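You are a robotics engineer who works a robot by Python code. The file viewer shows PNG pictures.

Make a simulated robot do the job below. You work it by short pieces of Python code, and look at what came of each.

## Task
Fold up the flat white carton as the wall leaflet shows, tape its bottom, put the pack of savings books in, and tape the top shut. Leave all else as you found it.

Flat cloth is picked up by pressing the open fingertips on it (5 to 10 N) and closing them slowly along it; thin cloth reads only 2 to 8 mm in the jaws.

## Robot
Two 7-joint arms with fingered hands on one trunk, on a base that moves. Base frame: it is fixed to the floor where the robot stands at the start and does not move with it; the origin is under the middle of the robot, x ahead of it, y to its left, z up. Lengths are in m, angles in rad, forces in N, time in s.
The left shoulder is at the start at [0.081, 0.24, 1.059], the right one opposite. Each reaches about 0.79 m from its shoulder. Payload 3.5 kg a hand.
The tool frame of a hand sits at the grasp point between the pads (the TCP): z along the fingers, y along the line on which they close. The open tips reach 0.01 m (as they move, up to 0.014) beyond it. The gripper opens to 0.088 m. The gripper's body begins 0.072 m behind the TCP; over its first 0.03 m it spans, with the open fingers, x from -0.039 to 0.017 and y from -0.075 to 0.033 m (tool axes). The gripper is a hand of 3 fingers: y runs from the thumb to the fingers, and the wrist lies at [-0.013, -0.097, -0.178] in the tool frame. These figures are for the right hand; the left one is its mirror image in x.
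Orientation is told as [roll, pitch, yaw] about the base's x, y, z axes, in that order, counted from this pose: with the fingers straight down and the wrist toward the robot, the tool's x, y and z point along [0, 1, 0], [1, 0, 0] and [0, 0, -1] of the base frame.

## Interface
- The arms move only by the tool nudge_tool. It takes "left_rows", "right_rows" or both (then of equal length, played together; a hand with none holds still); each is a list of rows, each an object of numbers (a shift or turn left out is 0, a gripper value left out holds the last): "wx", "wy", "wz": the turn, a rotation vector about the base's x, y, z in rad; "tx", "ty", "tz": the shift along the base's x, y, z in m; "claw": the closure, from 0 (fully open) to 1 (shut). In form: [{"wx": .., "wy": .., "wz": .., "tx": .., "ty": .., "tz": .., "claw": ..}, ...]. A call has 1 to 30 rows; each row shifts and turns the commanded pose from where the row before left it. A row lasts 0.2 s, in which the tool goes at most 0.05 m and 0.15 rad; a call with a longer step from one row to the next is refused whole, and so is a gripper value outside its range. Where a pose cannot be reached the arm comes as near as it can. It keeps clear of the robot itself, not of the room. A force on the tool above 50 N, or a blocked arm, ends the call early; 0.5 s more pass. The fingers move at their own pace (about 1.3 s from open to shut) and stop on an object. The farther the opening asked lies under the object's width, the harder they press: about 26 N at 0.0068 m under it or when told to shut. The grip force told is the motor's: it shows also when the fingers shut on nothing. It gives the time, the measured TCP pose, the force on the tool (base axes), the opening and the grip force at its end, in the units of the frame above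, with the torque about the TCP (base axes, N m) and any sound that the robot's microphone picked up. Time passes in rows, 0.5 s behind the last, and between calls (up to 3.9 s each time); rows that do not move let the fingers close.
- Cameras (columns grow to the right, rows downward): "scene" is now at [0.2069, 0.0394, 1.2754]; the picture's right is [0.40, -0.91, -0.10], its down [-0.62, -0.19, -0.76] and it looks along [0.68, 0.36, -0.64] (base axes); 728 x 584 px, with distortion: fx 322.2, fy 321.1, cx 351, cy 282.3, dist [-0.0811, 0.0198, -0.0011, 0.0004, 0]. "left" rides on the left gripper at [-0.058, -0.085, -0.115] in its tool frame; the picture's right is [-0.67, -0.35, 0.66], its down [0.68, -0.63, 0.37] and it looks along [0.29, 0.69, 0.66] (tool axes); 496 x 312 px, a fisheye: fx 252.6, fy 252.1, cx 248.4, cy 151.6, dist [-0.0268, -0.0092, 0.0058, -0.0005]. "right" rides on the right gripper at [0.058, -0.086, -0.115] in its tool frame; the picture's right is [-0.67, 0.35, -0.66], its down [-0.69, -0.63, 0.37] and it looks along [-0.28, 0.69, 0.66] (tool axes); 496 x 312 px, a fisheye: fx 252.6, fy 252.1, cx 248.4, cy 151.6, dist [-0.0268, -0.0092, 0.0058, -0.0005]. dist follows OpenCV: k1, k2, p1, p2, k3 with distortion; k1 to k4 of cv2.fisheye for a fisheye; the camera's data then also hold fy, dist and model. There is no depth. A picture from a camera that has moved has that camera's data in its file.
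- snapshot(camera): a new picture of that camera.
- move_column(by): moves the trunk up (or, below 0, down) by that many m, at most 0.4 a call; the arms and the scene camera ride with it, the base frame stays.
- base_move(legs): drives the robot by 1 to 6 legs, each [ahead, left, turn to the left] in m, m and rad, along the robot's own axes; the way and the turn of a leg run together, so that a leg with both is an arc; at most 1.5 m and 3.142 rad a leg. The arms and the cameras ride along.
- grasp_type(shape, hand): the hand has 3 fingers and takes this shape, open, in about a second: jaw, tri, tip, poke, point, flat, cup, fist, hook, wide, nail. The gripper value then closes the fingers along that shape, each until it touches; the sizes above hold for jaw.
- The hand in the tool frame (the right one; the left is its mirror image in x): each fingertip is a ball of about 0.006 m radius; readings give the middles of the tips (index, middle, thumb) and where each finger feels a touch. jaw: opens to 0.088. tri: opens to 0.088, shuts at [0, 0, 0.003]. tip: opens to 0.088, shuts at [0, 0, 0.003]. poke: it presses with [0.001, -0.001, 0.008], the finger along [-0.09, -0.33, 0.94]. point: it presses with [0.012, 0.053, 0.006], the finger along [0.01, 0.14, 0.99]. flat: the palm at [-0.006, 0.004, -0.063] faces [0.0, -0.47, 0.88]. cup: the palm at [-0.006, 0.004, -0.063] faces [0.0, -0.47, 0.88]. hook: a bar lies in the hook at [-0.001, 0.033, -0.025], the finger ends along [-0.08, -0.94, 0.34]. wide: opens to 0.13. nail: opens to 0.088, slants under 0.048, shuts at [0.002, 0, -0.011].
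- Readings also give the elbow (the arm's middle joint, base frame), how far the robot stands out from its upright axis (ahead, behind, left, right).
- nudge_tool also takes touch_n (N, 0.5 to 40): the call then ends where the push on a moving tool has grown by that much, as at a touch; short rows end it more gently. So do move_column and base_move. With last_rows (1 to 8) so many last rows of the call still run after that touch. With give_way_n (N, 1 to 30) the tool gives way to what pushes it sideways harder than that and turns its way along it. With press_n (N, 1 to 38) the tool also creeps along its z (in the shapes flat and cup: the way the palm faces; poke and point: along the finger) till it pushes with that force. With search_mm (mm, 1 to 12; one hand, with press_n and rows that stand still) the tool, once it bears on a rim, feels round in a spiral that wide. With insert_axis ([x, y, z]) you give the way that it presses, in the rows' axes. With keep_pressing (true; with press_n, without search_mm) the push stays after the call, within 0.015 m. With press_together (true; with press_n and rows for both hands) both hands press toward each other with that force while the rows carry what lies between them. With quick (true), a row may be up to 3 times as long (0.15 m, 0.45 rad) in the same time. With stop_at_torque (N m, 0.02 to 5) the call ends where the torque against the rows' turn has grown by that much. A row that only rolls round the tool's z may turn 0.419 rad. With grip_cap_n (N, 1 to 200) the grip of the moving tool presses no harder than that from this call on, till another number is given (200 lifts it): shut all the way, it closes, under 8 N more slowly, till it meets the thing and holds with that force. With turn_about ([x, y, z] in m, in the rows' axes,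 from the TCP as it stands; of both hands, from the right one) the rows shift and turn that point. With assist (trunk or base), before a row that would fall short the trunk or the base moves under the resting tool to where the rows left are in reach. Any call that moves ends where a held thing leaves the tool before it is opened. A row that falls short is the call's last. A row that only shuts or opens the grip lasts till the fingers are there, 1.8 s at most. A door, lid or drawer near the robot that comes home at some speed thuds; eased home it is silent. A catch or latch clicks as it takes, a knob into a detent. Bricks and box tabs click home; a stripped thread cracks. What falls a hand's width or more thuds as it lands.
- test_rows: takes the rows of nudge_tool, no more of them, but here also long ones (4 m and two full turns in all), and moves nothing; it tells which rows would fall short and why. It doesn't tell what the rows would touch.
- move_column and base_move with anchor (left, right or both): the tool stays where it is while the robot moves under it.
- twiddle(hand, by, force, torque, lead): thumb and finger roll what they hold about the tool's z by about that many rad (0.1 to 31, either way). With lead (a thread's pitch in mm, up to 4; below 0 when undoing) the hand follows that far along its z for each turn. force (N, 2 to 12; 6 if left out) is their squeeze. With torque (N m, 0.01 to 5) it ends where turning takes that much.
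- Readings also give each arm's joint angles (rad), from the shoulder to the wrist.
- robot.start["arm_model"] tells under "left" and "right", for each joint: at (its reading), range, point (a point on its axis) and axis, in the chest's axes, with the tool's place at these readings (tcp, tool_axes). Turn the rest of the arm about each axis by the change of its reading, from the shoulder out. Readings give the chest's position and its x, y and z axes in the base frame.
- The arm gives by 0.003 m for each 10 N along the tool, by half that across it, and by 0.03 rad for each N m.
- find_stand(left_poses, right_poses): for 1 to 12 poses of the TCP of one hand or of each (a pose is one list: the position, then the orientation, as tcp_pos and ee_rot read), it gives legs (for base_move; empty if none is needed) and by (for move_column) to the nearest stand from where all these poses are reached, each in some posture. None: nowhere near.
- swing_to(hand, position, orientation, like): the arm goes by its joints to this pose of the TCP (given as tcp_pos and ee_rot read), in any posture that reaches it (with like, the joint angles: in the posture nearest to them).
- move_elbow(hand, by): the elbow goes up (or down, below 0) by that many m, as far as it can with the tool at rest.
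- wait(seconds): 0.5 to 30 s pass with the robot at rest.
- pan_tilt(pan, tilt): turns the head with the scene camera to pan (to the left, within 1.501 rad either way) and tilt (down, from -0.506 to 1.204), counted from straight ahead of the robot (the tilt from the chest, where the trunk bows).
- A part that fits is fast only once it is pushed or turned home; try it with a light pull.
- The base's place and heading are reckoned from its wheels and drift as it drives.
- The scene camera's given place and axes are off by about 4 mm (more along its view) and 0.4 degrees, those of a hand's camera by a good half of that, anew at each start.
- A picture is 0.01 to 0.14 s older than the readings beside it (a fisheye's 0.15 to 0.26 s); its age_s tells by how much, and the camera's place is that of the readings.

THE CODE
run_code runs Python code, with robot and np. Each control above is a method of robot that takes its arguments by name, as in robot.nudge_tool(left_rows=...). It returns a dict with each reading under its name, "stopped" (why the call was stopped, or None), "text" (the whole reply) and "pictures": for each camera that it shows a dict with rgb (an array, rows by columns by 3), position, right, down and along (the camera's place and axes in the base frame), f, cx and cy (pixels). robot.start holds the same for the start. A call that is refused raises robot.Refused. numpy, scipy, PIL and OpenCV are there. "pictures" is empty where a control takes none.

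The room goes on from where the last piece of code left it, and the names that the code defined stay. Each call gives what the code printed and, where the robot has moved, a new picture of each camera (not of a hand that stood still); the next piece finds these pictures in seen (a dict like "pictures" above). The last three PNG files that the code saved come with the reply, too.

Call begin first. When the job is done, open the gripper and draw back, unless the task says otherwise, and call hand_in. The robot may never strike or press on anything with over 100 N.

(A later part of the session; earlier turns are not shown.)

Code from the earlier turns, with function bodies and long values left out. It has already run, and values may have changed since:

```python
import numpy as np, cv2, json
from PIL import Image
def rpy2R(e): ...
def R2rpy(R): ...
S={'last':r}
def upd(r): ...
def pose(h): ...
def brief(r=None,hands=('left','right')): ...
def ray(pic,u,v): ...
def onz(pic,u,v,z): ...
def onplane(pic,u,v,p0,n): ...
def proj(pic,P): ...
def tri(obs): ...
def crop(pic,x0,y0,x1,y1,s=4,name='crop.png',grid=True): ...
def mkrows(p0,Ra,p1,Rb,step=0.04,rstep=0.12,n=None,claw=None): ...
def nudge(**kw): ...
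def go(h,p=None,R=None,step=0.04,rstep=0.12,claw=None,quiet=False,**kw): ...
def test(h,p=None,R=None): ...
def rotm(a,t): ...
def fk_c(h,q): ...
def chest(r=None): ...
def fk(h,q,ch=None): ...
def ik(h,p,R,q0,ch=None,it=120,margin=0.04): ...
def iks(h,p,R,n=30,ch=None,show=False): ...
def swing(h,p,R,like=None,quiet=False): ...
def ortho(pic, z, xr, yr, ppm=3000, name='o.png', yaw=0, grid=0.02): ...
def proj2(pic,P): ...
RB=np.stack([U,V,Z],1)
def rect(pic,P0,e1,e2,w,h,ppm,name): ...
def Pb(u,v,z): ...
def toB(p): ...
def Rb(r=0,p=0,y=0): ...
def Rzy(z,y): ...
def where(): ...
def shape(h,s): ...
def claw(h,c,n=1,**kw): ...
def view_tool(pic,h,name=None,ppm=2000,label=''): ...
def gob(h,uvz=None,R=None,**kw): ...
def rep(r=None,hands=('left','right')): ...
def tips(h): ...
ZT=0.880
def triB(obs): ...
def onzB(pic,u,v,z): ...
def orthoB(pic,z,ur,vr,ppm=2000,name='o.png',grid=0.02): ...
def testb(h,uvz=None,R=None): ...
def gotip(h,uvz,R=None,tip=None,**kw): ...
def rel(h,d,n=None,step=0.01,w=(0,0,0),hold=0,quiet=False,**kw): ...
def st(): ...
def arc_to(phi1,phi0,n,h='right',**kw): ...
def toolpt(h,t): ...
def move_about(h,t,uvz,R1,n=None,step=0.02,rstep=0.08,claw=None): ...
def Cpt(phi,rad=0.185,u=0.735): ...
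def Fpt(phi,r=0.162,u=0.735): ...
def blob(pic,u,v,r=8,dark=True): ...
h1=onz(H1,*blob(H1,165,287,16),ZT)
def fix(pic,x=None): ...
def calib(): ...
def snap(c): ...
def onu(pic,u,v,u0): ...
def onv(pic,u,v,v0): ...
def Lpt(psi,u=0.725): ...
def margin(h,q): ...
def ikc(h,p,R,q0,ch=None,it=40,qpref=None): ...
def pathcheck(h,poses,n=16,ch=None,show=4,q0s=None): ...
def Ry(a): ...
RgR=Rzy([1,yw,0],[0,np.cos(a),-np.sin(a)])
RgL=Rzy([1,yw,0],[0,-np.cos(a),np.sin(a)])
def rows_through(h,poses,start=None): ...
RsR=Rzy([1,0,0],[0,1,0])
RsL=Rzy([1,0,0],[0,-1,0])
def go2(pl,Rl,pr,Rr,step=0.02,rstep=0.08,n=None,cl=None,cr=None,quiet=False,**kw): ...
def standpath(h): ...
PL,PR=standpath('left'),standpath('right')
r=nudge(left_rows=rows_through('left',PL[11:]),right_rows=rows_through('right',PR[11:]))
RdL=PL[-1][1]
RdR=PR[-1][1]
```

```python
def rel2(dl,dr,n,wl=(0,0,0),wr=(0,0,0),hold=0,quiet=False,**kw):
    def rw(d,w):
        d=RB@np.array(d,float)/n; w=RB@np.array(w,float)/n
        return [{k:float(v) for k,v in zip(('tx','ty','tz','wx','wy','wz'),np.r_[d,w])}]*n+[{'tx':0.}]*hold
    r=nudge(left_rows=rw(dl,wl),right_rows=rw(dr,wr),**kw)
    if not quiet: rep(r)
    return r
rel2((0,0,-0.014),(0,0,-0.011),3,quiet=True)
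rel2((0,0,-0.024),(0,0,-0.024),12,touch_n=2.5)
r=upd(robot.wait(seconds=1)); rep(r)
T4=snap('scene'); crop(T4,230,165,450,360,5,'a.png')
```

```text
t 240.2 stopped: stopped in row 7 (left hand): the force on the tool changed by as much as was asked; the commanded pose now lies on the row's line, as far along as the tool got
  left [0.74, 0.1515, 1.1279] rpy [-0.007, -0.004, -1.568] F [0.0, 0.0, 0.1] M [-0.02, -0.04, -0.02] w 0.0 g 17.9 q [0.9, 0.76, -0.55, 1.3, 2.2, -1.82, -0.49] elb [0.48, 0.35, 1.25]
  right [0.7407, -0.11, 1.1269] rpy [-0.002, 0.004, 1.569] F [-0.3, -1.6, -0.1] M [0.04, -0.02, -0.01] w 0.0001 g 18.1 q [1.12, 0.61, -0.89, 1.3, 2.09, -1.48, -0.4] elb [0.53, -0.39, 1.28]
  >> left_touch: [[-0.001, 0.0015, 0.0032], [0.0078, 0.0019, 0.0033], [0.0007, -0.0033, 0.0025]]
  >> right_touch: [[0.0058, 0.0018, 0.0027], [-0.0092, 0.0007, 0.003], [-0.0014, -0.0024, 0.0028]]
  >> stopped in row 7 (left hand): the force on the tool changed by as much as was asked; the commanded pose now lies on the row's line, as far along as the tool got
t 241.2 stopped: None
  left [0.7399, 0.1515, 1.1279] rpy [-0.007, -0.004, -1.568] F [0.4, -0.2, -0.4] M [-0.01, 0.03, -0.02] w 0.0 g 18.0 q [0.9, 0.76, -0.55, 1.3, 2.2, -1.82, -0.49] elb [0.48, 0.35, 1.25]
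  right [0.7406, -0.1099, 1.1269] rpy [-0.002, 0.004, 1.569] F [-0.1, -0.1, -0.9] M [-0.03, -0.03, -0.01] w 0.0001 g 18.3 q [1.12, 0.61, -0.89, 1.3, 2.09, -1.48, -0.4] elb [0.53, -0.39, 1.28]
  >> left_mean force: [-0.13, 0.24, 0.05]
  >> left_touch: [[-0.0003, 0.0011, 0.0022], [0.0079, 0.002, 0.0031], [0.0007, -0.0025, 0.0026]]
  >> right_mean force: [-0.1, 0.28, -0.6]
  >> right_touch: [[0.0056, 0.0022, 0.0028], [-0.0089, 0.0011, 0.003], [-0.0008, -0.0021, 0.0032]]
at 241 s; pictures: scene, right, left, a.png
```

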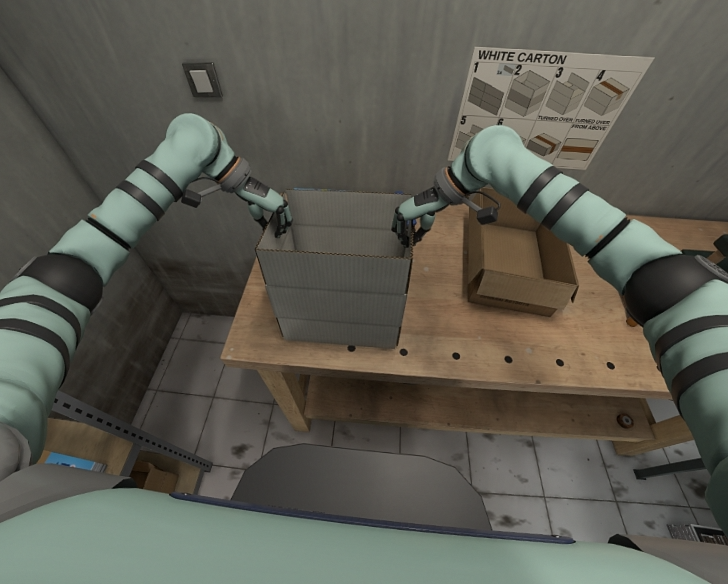

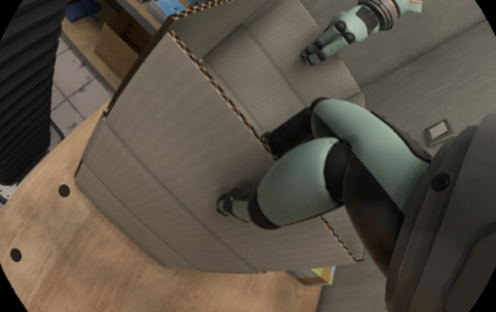

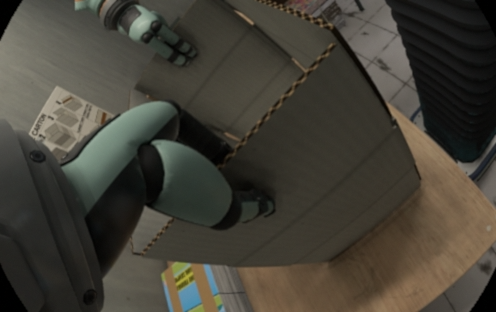

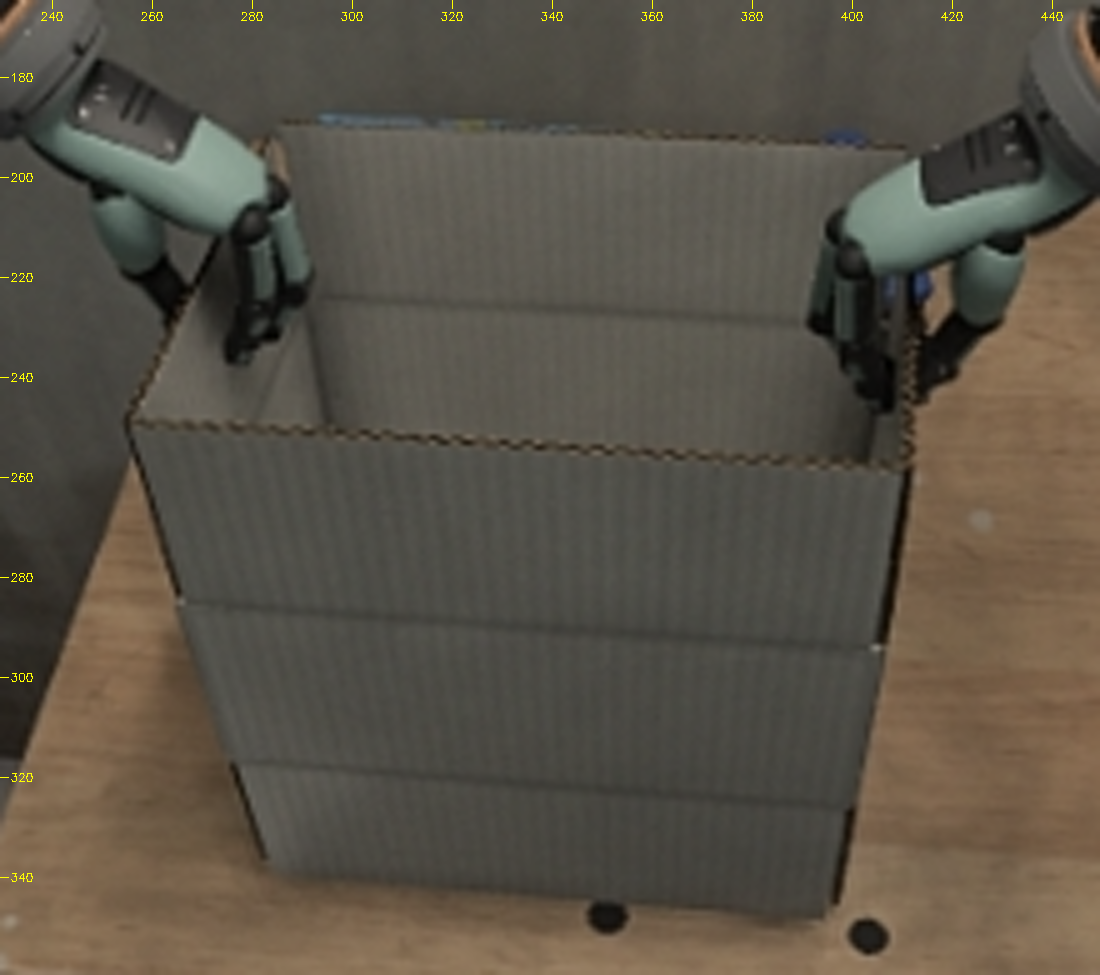

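```python
rel2((0,0,-0.0015),(0,0,-0.0015),1)
T4=snap('scene')
orthoB(T4,1.166,(0.6,0.88),(-0.18,0.22),2500,'a.png');
print(onzB(T4,284,339,0.88),onzB(T4,395,347.5,0.88))
```

```text
t 241.8 stopped: None
  left [0.7419, 0.1496, 1.1266] rpy [-0.008, -0.002, -1.564] F [0.4, 0.5, 2.0] M [-0.02, -0.03, -0.04] w 0.0 g 17.9 q [0.9, 0.76, -0.55, 1.3, 2.19, -1.82, -0.49] elb [0.49, 0.35, 1.26]
  right [0.7406, -0.1098, 1.1264] rpy [-0.002, 0.002, 1.569] F [0.5, 0.0, -0.6] M [-0.0, -0.03, 0.03] w 0.0001 g 18.6 q [1.12, 0.61, -0.89, 1.3, 2.09, -1.48, -0.41] elb [0.53, -0.39, 1.28]
  >> left_touch: [[-0.0049, 0.0011, 0.0024], [0.0079, 0.0014, 0.0023], [-0.0003, -0.0024, 0.0025]]
  >> right_touch: [[0.0054, 0.0013, 0.0036], [-0.0084, 0.0015, 0.0026], [-0.0008, -0.0016, 0.0024]]
[0.6423 0.1535 0.88  ] [ 0.6453 -0.1049  0.88  ]
at 242 s; pictures: scene, a.png
```

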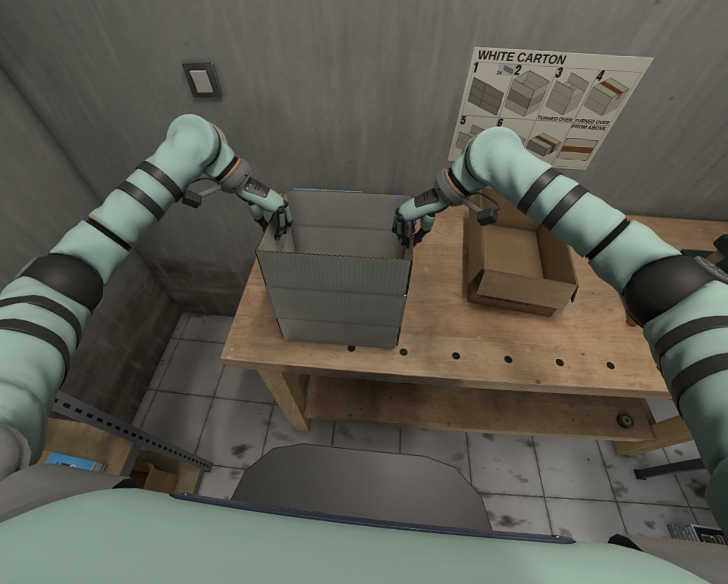

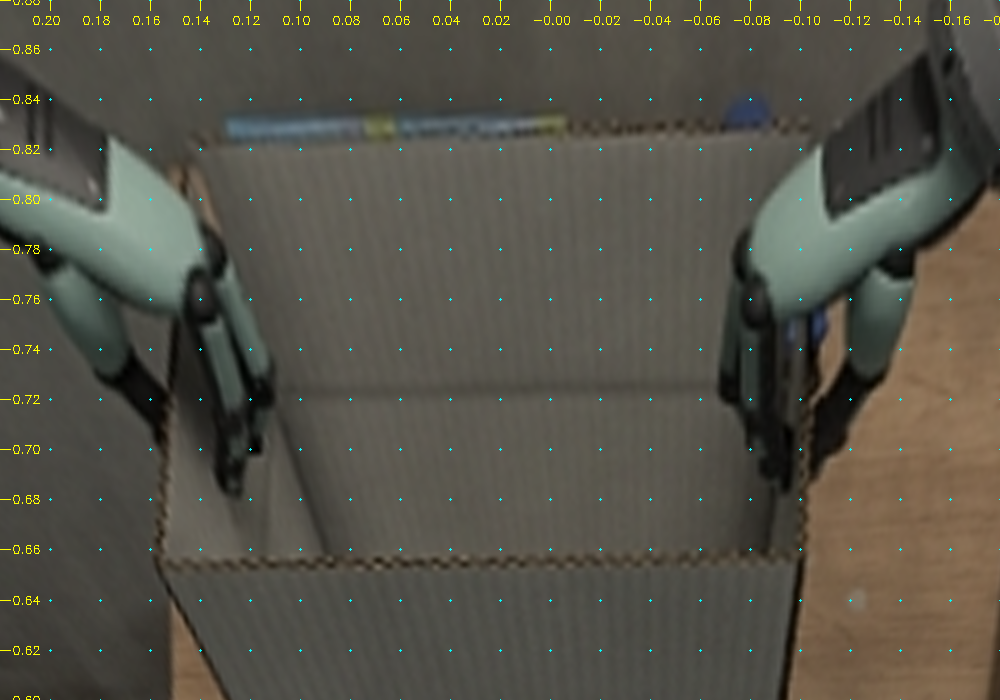

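```python
rel2((0.004,0,0.001),(0.004,0,0.0),4,wl=(0,-0.025,0.07),wr=(0,-0.025,0.07),quiet=True)
r=nudge(left_rows=[{'claw':0.7}],right_rows=[{'claw':0.7}]); rep(r)
T4=snap('scene')
orthoB(T4,1.162,(0.6,0.88),(-0.18,0.22),2500,'a.png'); crop(T4,230,165,450,360,5,'b.png')
```

```text
t 244.6 stopped: None
  left [0.7447, 0.1509, 1.1259] rpy [0.016, -0.001, -1.498] F [0.7, -1.0, -0.4] M [0.01, -0.01, -0.01] w 0.0241 g 0.0 q [0.87, 0.77, -0.54, 1.34, 2.13, -1.75, -0.46] elb [0.48, 0.36, 1.25]
  right [0.7452, -0.1109, 1.1258] rpy [-0.024, 0.004, 1.64] F [-0.7, 0.5, -0.8] M [0.0, 0.01, 0.04] w 0.0253 g 0.2 q [1.13, 0.59, -0.88, 1.25, 2.12, -1.52, -0.49] elb [0.53, -0.38, 1.28]
  >> left_mean force: [-0.21, -0.11, 0.41]
  >> right_mean force: [-0.04, -0.21, -0.47]
at 245 s; pictures: scene, right, left, a.png, b.png
```

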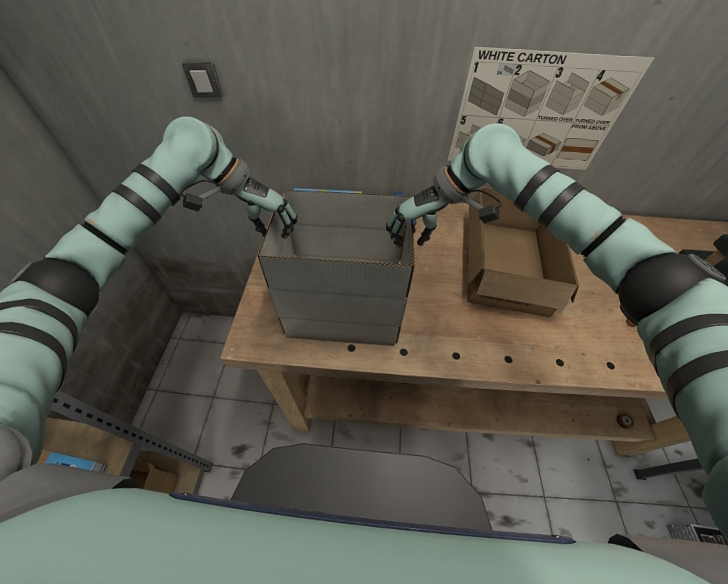

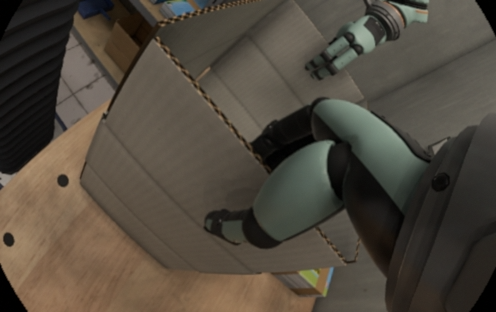

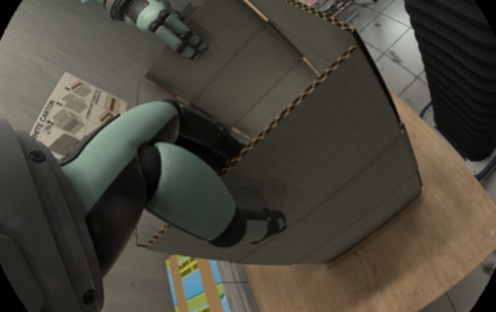

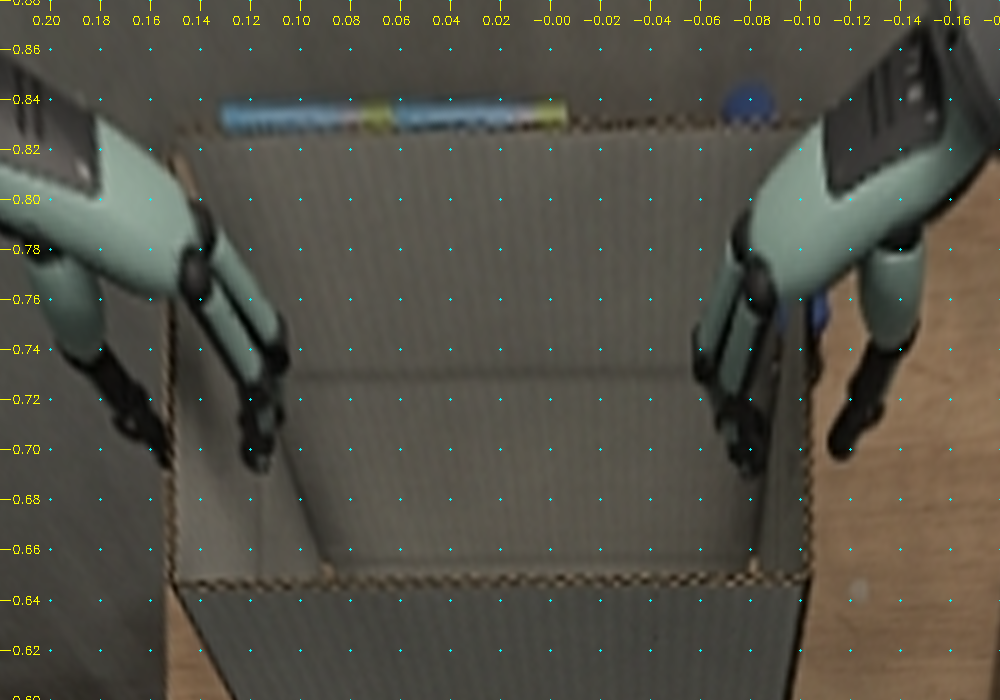

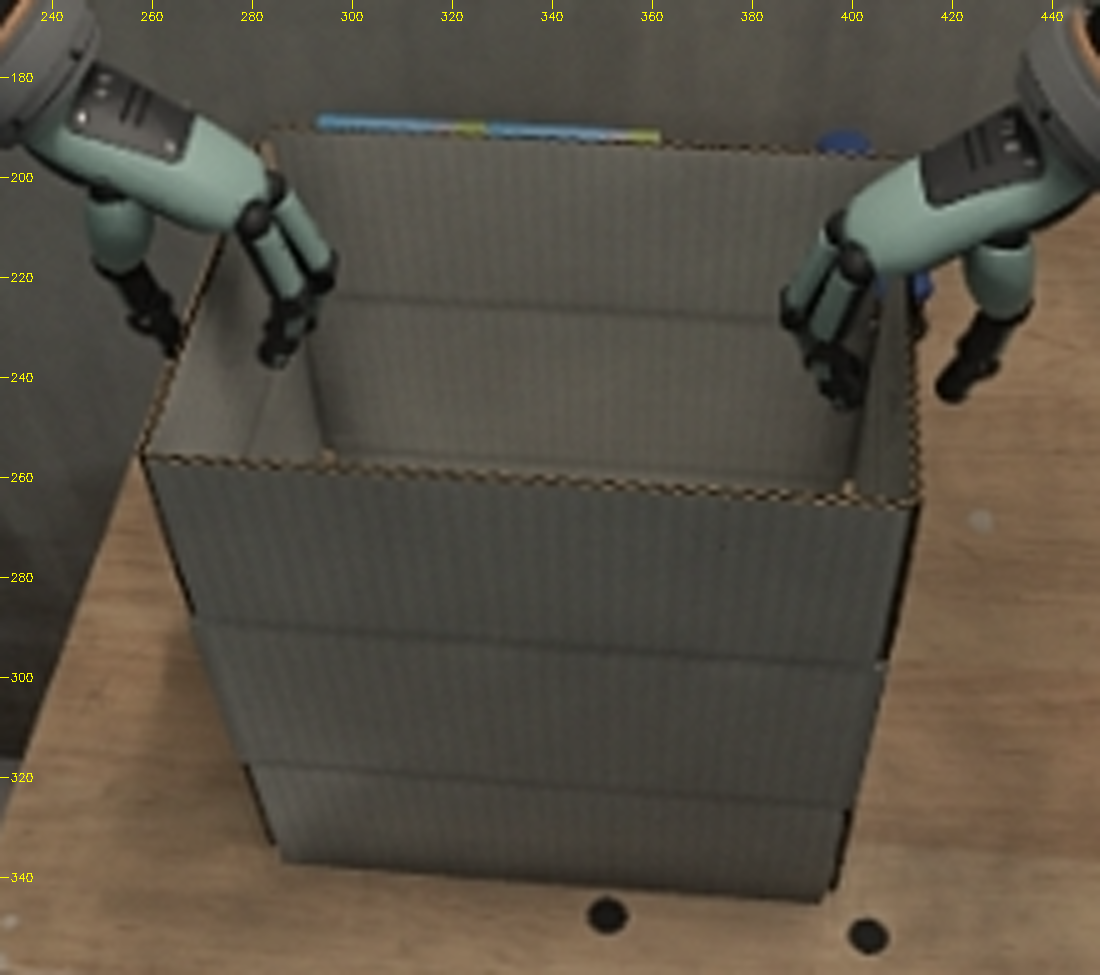

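```python
rel2((0,0,0.07),(0,0,0.07),3,quiet=True)
go2((0.738,0.24,1.21),RdL,(0.738,-0.195,1.21),RdR,step=0.03,quiet=True)
shape('left','point'); shape('right','point'); print(S['last']['left_fingertips'],S['last']['right_fingertips'])
BX=dict(u=0.738,v=0.0225,L=0.258,W=0.180,zh=1.072)
def shortpt(h,th,r=0.065,off=0.0075):
    s=1 if h=='left' else -1; a=np.radians(th)
    return np.array([BX['u'],BX['v']+s*(BX['L']/2-r*np.sin(a)+off*np.cos(a)),BX['zh']+r*np.cos(a)+off*np.sin(a)])
TP={h:np.array(S['last'][h+'_fingertips'][0]) for h in ('left','right')}
RD={'left':RdL,'right':RdR}
def tippath(h,pts,R=None,t=None):
    R=RD[h] if R is None else R; t=TP[h] if t is None else t
    return rows_through(h,[(Pb(*p)-R@t,R) for p in pts])
def both_tips(pl,pr,**kw):
    return nudge(left_rows=tippath('left',pl),right_rows=tippath('right',pr),**kw)
def lin(a,b,n): return [np.array(a)+(np.array(b)-np.array(a))*(i+1)/n for i in range(n)]
both_tips(lin(tips('left')[0],shortpt('left',0,off=0.025),5),lin(tips('right')[0],shortpt('right',0,off=0.025),5)); st()
```

```text
[[-0.0118, 0.0529, -0.0007], [0.0081, -0.0064, -0.0474], [-0.0151, 0.0263, -0.0229]] [[0.0124, 0.0552, -0.002], [-0.0082, -0.008, -0.0428], [0.017, 0.0278, -0.023]]
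 L [0.7375 0.1765 1.1362] [-0.3 -0.6 -0.6]  R [ 0.7383 -0.1336  1.1363] [-0.4  0.9  0. ] None []
at 252 s; pictures: scene, right, left
```

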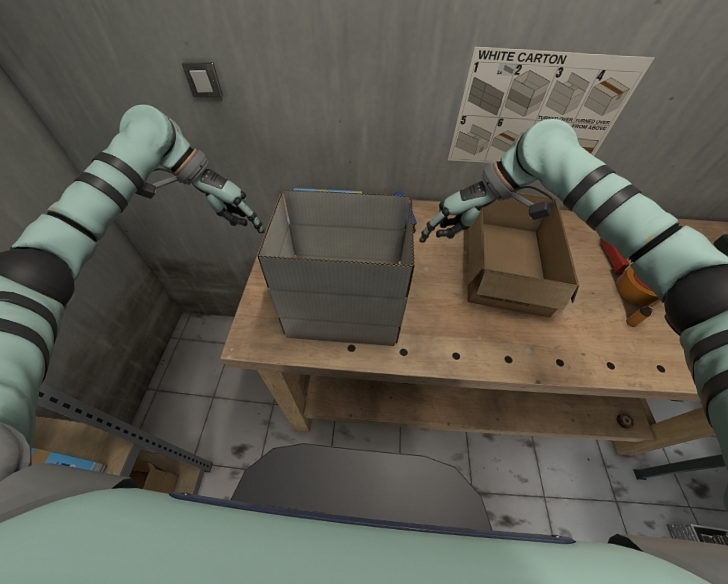

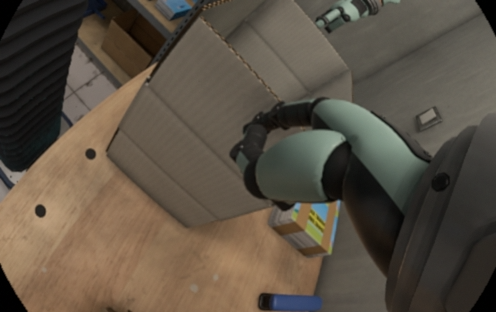

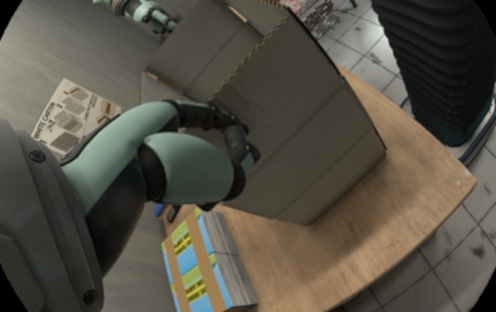

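```python
def fold_short(ths,**kw):
    r=both_tips([shortpt('left',t) for t in ths],[shortpt('right',t) for t in ths],**kw); print(ths[-1],end=''); st(); return r
both_tips(lin(tips('left')[0],shortpt('left',0),3),lin(tips('right')[0],shortpt('right',0),3)); st()
fold_short([5,10,15,20,25]); fold_short([30,35,40,45])
Image.fromarray(snap('scene')['rgb']).save('a.png')
if np.linalg.norm(S['last']['left_force'])<5 and np.linalg.norm(S['last']['right_force'])<5:
    fold_short([52,60,68,75]); fold_short([80,85,90])
```

```text
L [0.7383 0.1595 1.1362] [-0.2  1.3  0.4]  R [ 0.7374 -0.1187  1.1358] [-0.5 -0.4 -0.4] None ['left_touch: [[-0.0092, 0.0592, -0.0027], -, -]']
25 L [0.7381 0.1358 1.1332] [0.8 4.5 0.9]  R [ 0.74   -0.092   1.1306] [-0.1 -4.3  1.4] None ['left_touch: [[-0.0081, 0.054, 0.0065], -, -]', 'right_touch: [[0.0079, 0.0555, 0.0061], -, -]']
45 L [0.7361 0.1071 1.1249] [-0.2  3.1  1.1]  R [ 0.7381 -0.0666  1.1239] [ 0.8 -2.5  2. ] None ['left_touch: [[-0.0092, 0.0619, 0.002], -, -]', 'right_touch: [[0.0089, 0.0631, 0.0023], -, -]']
75 L [0.7386 0.0862 1.0975] [-0.5  1.5  3.3]  R [ 0.7365 -0.0448  1.0946] [ 0.5 -2.8  2.6] None ['left_touch: [[-0.0085, 0.0595, 0.0028], -, -]', 'right_touch: [[0.0105, 0.0591, 0.0031], -, -]']
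90 L [0.7401 0.0861 1.0783] [-0.  -2.9  3.6]  R [ 0.7382 -0.0418  1.08  ] [-0.8 -0.   2.9] None ['left_touch: [[-0.0121, 0.0555, 0.0039], -, -]', 'right_touch: [[0.0135, 0.056, 0.003], -, -]']
at 258 s; pictures: scene, right, left, a.png
```

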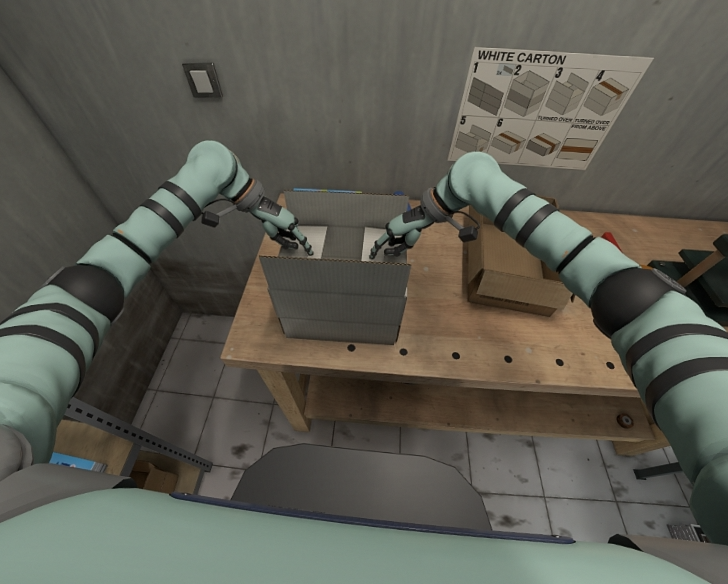

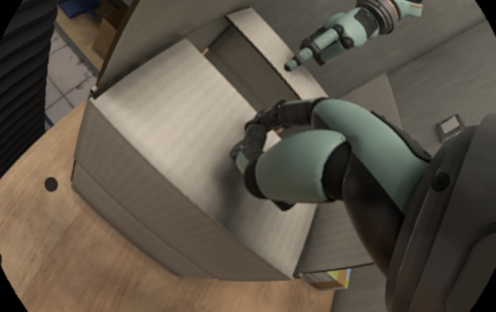

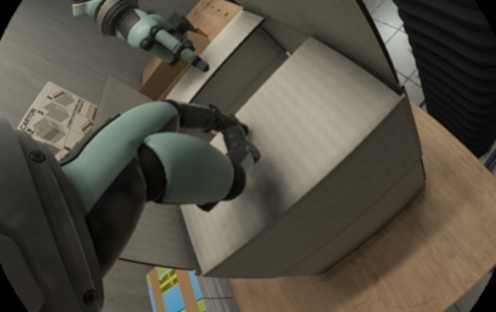

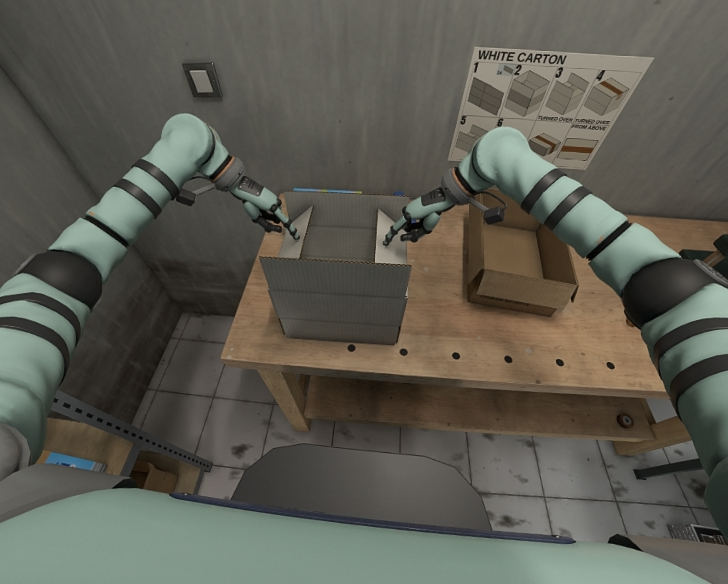

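```python
for t in (96,102,108):
    r=fold_short([t-3,t])
    if max(r['left_force'][2],r['right_force'][2])>7: break
for t2 in (100,90,80,70,60,50):
    r=fold_short([t2+5,t2])
    if 'touch' not in r['text']: break
```

```text
96 L [0.7378 0.0857 1.0712] [ 1.  -2.5  3. ]  R [ 0.739  -0.0427  1.0707] [0.1 2.3 2.7] None ['left_touch: [[-0.012, 0.0543, 0.0037], -, -]', 'right_touch: [[0.0127, 0.0526, 0.0042], -, -]']
102 L [0.7372 0.0874 1.0655] [ 0.2 -1.9  2.6]  R [ 0.7413 -0.0437  1.0645] [-0.7  2.   1.8] None ['left_touch: [[-0.012, 0.0517, 0.0042], -, -]', 'right_touch: [[0.011, 0.0521, 0.0041], -, -]']
108 L [0.7393 0.0874 1.0596] [-0.8 -1.3  2.4]  R [ 0.7411 -0.0474  1.0562] [0.  2.8 2.7] None ['left_touch: [[-0.0113, 0.0516, 0.0041], -, -]', 'right_touch: [[0.0116, 0.0514, 0.0042], -, -]']
100 L [0.738  0.0877 1.0662] [ 0.5 -1.7  2.7]  R [ 0.7381 -0.046   1.0641] [-0.5  1.7  1.9] None ['left_touch: [[-0.0114, 0.0525, 0.0045], -, -]', 'right_touch: [[0.0111, 0.05, 0.0039], -, -]']
90 L [0.7379 0.0861 1.078 ] [-0.6 -0.   0.9]  R [ 0.7399 -0.0456  1.0784] [-0.1 -0.9  0.9] None ['left_touch: [[-0.0124, 0.0529, 0.0051], -, -]', 'right_touch: [[0.0121, 0.0528, 0.0048], -, -]']
80 L [0.739  0.0911 1.0896] [ 1.1 -1.3  0.3]  R [ 0.7399 -0.0465  1.0885] [-0.1 -0.6  0.2] None ['left_touch: [[-0.0088, 0.0566, 0.0047], -, -]', 'right_touch: [[0.0111, 0.0564, 0.003], -, -]']
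70 L [0.7399 0.094  1.0996] [ 0.   0.4 -0.8]  R [ 0.7352 -0.0482  1.1016] [ 0.5  0.3 -0.3] None []
at 265 s; pictures: scene, right, left
```

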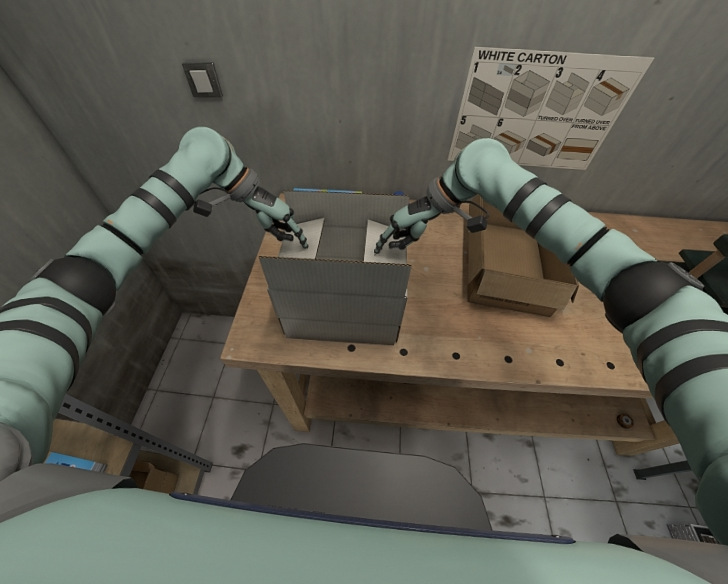

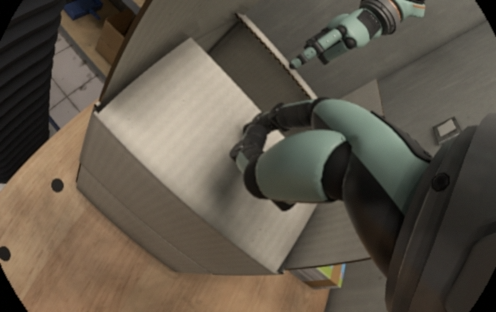

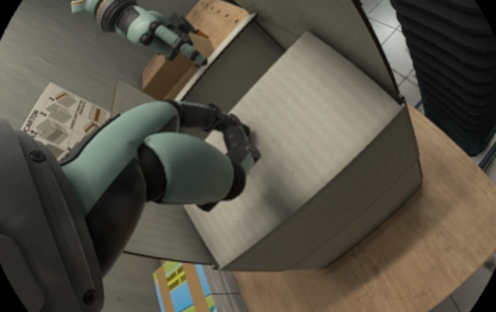

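```python
fold_short([80,90,100,108]); fold_short([112,116,119]); upd(robot.wait(seconds=1))
fold_short([110,100,90,80,70])
rel2((0,0.03,0.10),(0,-0.03,0.10),4,quiet=True)
T5=snap('scene'); crop(T5,230,165,450,360,5,'b.png')
```

```text
108 L [0.7368 0.0854 1.0616] [0.5 0.9 2.4]  R [ 0.7413 -0.0442  1.058 ] [-0.9 -0.4  3. ] None ['left_touch: [[-0.0123, 0.0526, 0.0036], -, -]', 'right_touch: [[0.0112, 0.0526, 0.0042], -, -]']
119 L [0.7387 0.0917 1.048 ] [-0.  -1.2  5.3]  R [ 0.7389 -0.0493  1.0449] [0.6 1.4 5.2] None ['left_touch: [[-0.0114, 0.0512, 0.0042], -, [-0.0142, 0.0043, -0.0173]]', 'right_touch: [[0.0108, 0.0509, 0.0041], -, [0.0138, 0.005, -0.017]]']
70 L [0.7391 0.0927 1.0977] [-0.5  0.5 -0.3]  R [ 0.737  -0.0514  1.0975] [-0.6  0.1  0.2] None []
at 271 s; pictures: scene, right, left, b.png
```

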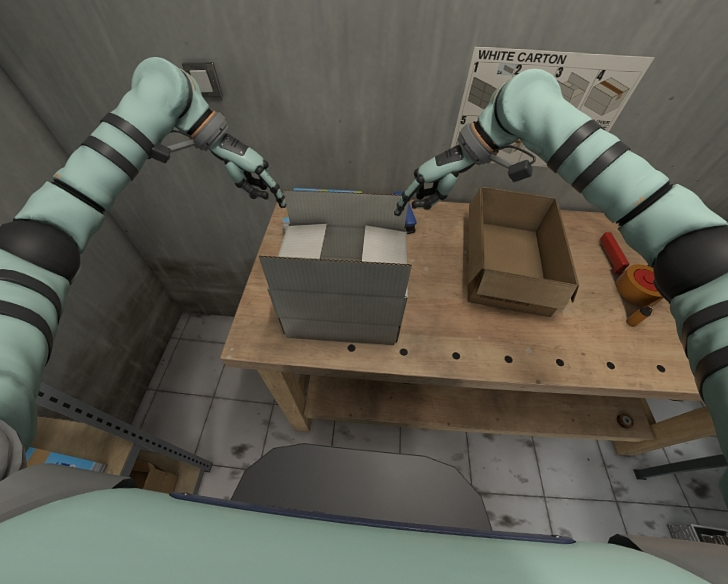

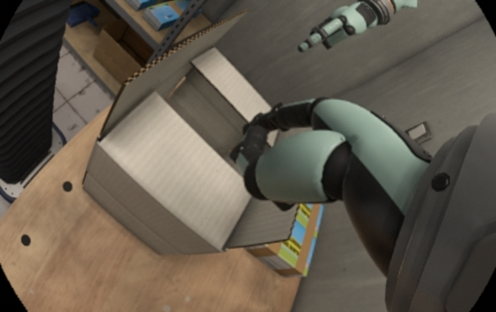

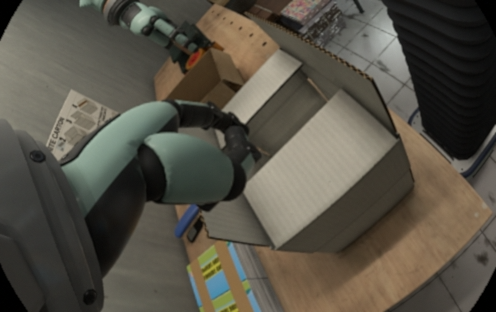

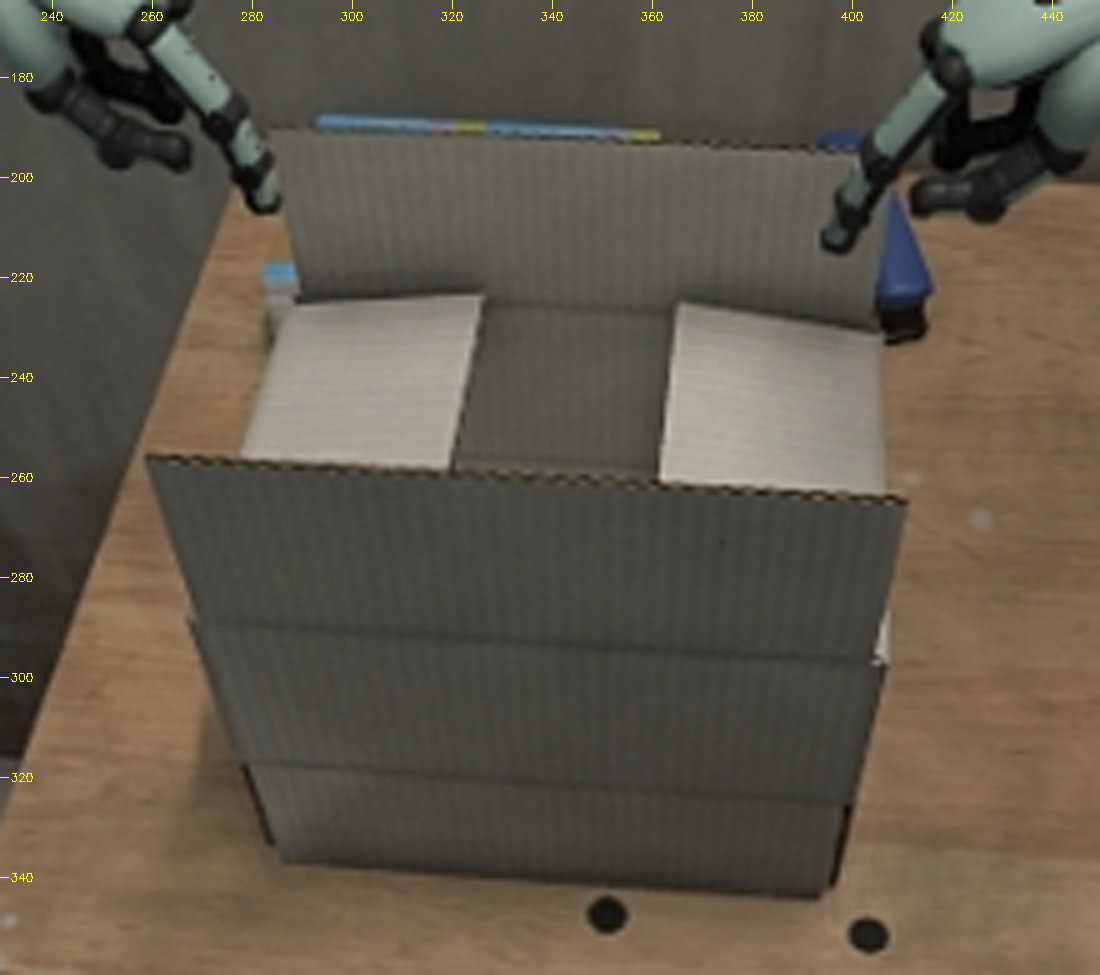

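```python
orthoB(T5,1.162,(0.6,0.88),(-0.18,0.22),2500,'a.png')
RnR=Rb(0,0,0.55); RfL=Ry(0.3)@Rb(0,0,-np.pi/2)
def longpt(side,th,r=0.068,off=0.0075,v=None):
    s=1 if side=='far' else -1; a=np.radians(th)
    return np.array([BX['u']+s*(BX['W']/2-r*np.sin(a)+off*np.cos(a)),BX['v'] if v is None else v,BX['zh']+r*np.cos(a)+off*np.sin(a)])
pl=longpt('far',0,off=0.028); pr=longpt('near',0,off=0.028)
for h,p,R in (('left',pl,RfL),('right',pr,RnR)):
    rows=move_about(h,TP[h],p+np.array([0,0,0.06]),R,step=0.04,rstep=0.12)+[{'tz':-0.03}]*2
    print(robot.test_rows(**{h+'_rows':rows})['text'])
```

```text
left hand would fall short: row 3, 4, 5 (row 3: the arm is stretched; short by 0.013 m and 0.017 rad; no clear posture reaches the last pose from here; it does with the base 0.1 m ahead and 0.0 to the left and the trunk moved by -0.3; with assist the robot looks for a place from which the rows are in reach)
left fingertips at the last pose, as now bent (base frame): [[0.846, 0.126, 1.14], [0.872, 0.188, 1.18], [0.847, 0.153, 1.163]]
every row is in reach
right fingertips at the last pose, as now bent (base frame): [[0.612, 0.094, 1.139], [0.578, 0.042, 1.188], [0.589, 0.08, 1.161]]
at 271 s; pictures: scene, a.png
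```

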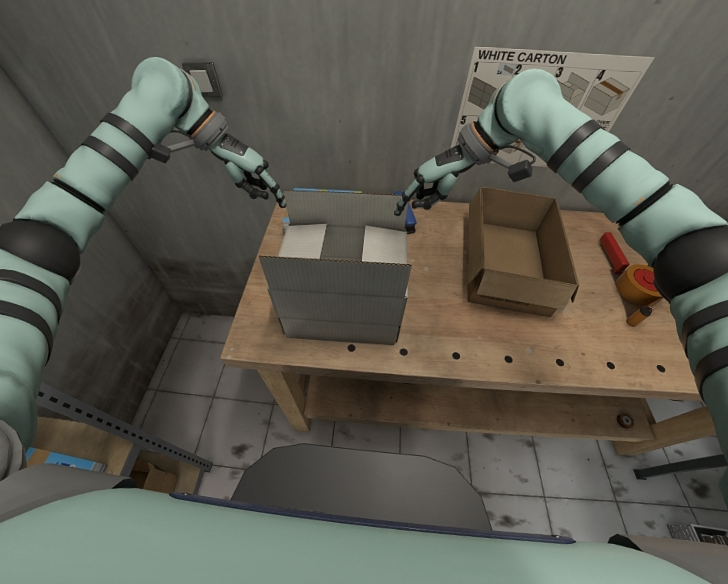

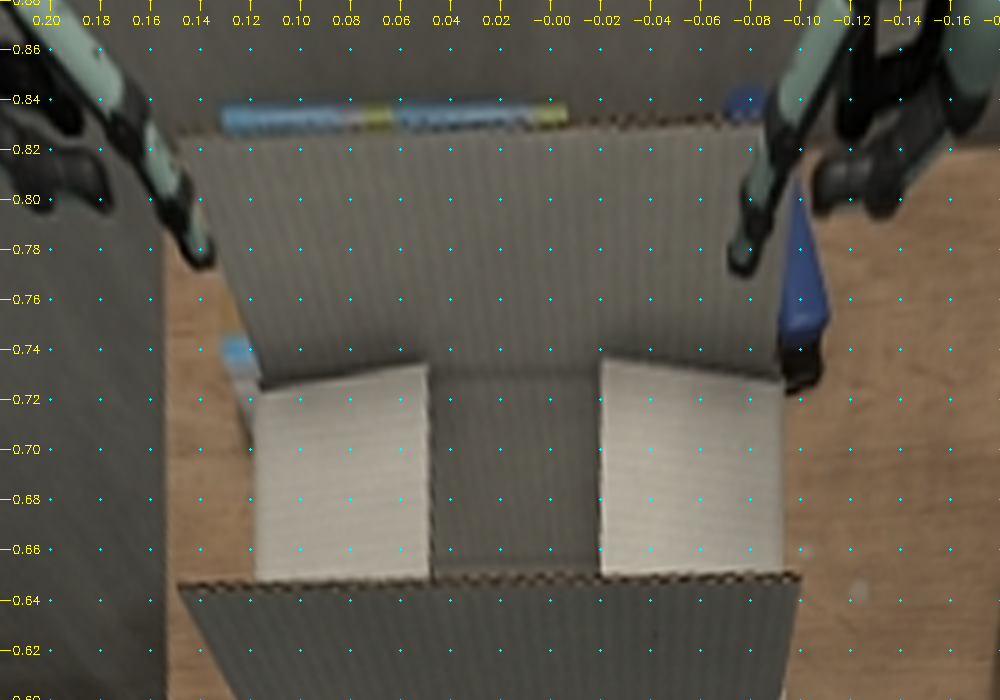

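```python
for tilt,yw,ex in [(0.15,-np.pi/2,0),(0.25,-1.35,0.3),(0.2,-1.3,0.4),(0.1,-1.2,0.5)]:
    R=Ry(tilt)@Rb(0,ex,yw)
    rows=move_about('left',TP['left'],pl+np.array([-0.005,0.01,0.05]),R,step=0.04,rstep=0.12)+[{'tz':-0.025}]*2
    t=robot.test_rows(left_rows=rows)['text']; print(tilt,yw,ex,t.split('\n')[0][:120])
    print('   rel thumb',np.round(toB(R@(np.array([-0.0151,0.0263,-0.0229])-TP['left'])),3),'thumb knuckle',np.round(toB(R@(np.array([-0.014,0.005,-0.024])-TP['left'])),3),'mid knuckle',np.round(toB(R@(np.array([0.008,0.03,-0.022])-TP['left'])),3))
```

```text
0.15 -1.5707963267948966 0 left hand would fall short: row 3, 4, 6 (row 3: the arm is stretched; short by 0.017 m and 0.017 rad; no clear posture r
   rel thumb [0.    0.027 0.022] thumb knuckle [0.001 0.048 0.023] mid knuckle [0.023 0.023 0.018]
0.25 -1.35 0.3 left hand would fall short: row 4, 5 (row 4: the arm is stretched; short by 0.025 m and 0.07 rad; no clear posture reach
   rel thumb [0.    0.018 0.03 ] thumb knuckle [-0.001  0.037  0.038] mid knuckle [0.022 0.02  0.022]
0.2 -1.3 0.4 left hand would fall short: row 4, 5 (row 4: the arm is stretched; short by 0.021 m and 0.07 rad; no clear posture reach
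   rel thumb [-0.001  0.014  0.032] thumb knuckle [-0.003  0.033  0.042] mid knuckle [0.021 0.018 0.025]
0.1 -1.2 0.5 left hand would fall short: row 5, 6 (row 5: the arm is stretched; short by 0.011 m and 0.052 rad; no clear posture reac
   rel thumb [-0.004  0.011  0.033] thumb knuckle [-0.009  0.028  0.045] mid knuckle [0.018 0.016 0.028]
at 271 s; pictures: scene
```

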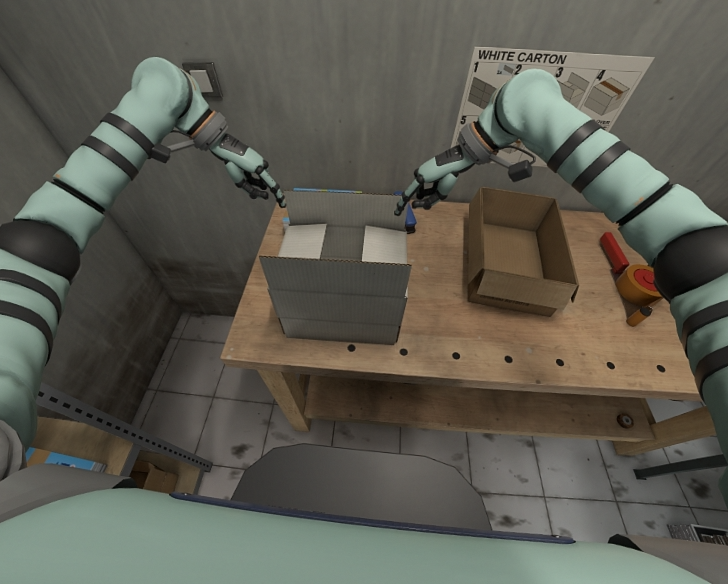

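```python
r=upd(robot.base_move(legs=[[0.045,0,0]])); rep(r); where()
T6=snap('scene'); orthoB(T6,1.162,(0.6,0.88),(-0.18,0.22),2500,'a.png')
print('hole',onzB(T6,*blob(T6,*proj(T6,h1)[0],8),ZT),toB(h1))
```

```text
t 272.6 stopped: None
  left [0.8016, 0.1746, 1.1962] rpy [-0.008, 0.007, -1.571] F [-0.5, 0.2, -0.1] M [0.02, -0.02, -0.02] w 0.0807 g 0.0 q [1.04, 0.84, -0.56, 1.24, 2.36, -1.96, -0.41] elb [0.54, 0.36, 1.3]
  right [0.8011, -0.132, 1.1952] rpy [0.004, 0.003, 1.57] F [-0.8, 0.4, -1.2] M [-0.02, -0.02, -0.01] w 0.0 g 0.1 q [1.23, 0.68, -0.84, 1.28, 2.24, -1.62, -0.34] elb [0.58, -0.4, 1.32]
robot uv [ 0.277 -0.051] hd 0.0 trunk [-0.428, 0.026]
  left [0.8016, 0.1746, 1.1962] rpy [-0.008, 0.007, -1.571] F [-0.5, 0.2, -0.1] w 0.0807 g 0.0 q [1.04, 0.84, -0.56, 1.24, 2.36, -1.96, -0.41] elb [0.54, 0.36, 1.3]
  right [0.8011, -0.132, 1.1952] rpy [0.004, 0.003, 1.57] F [-0.8, 0.4, -1.2] w 0.0 g 0.1 q [1.23, 0.68, -0.84, 1.28, 2.24, -1.62, -0.34] elb [0.58, -0.4, 1.32]
hole [ 0.6382 -0.2424  0.88  ] [ 0.63450735 -0.24288414  0.88      ]
at 273 s; pictures: scene, right, left, a.png
```

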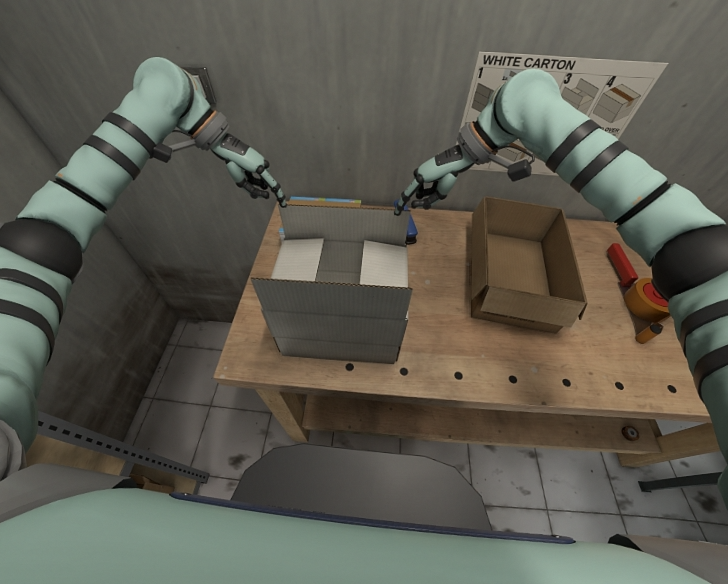

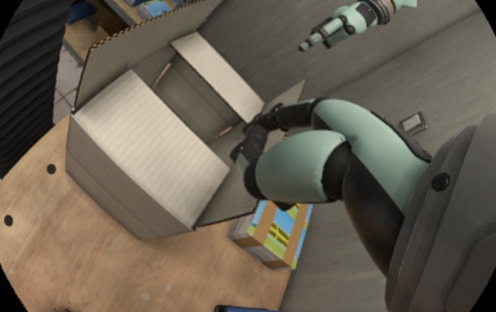

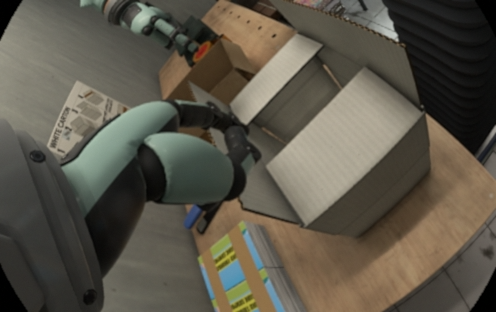

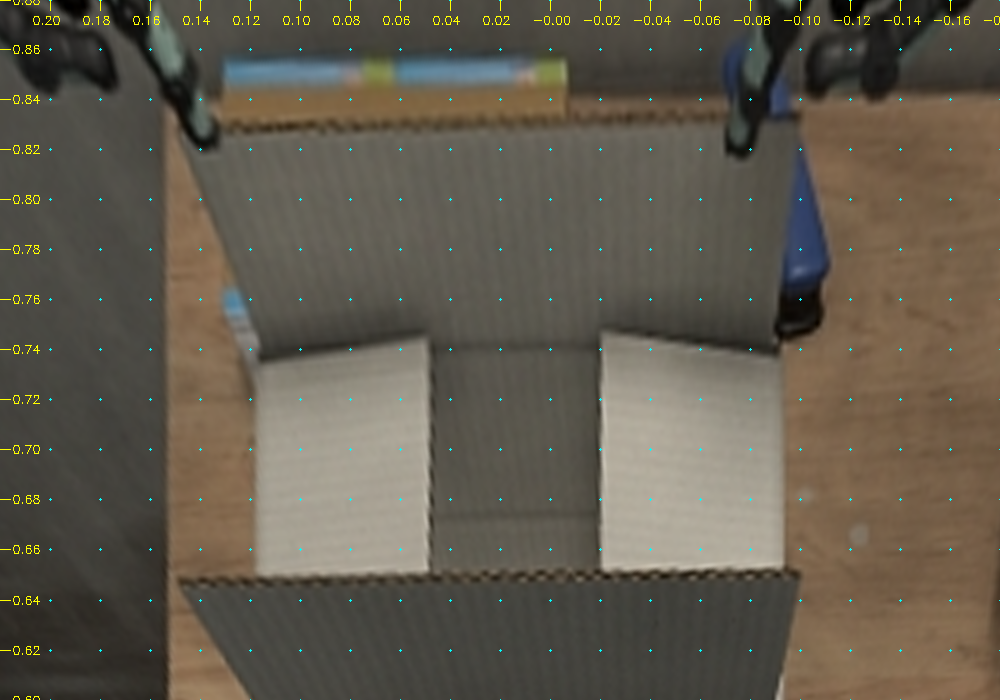

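```python
BX['u']=0.7405
RfL=Ry(0.2)@Rb(0,0.25,-1.35); RnR=Rb(0,0,0.7)
pl=longpt('far',0,off=0.025,v=0.028); pr=longpt('near',0,off=0.025,v=0.017)
nudge(right_rows=move_about('right',TP['right'],pr+np.array([0,0,0.06]),RnR,step=0.04,rstep=0.12)); rep(hands=('right',))
nudge(left_rows=move_about('left',TP['left'],pl+np.array([0,0,0.055]),RfL,step=0.04,rstep=0.12)); rep(hands=('left',))
RD['left']=RfL; RD['right']=RnR
both_tips(lin(tips('left')[0],pl,4),lin(tips('right')[0],pr,4)); st()
```

```text
t 274.8 stopped: None
  right [0.5869, -0.0284, 1.1997] rpy [-0.01, -0.003, 0.702] F [-0.6, 0.1, 0.3] M [0.01, -0.03, -0.02] w 0.0 g 0.0 q [1.4, 0.68, -1.2, 2.34, 1.46, -1.7, 1.78] elb [0.59, -0.38, 1.37]
t 276.1 stopped: None
  left [0.8566, 0.0836, 1.2087] rpy [-0.197, 0.271, -1.41] F [0.1, 0.9, 0.8] M [-0.01, 0.02, 0.0] w 0.0807 g 0.0 q [1.57, 0.29, -0.69, 0.17, 2.12, -2.08, -0.42] elb [0.6, 0.16, 1.39]
  >> left hand out of reach, approached as far as the arm can: row 4 (row 4: the arm is stretched; short by 0.007 m and 0.017 rad)
 L [0.8517 0.0295 1.1591] [ 0.5 -0.3  0.6]  R [0.6216 0.0177 1.1506] [0.4 0.2 0.6] None []
at 277 s; pictures: scene, right, left
```

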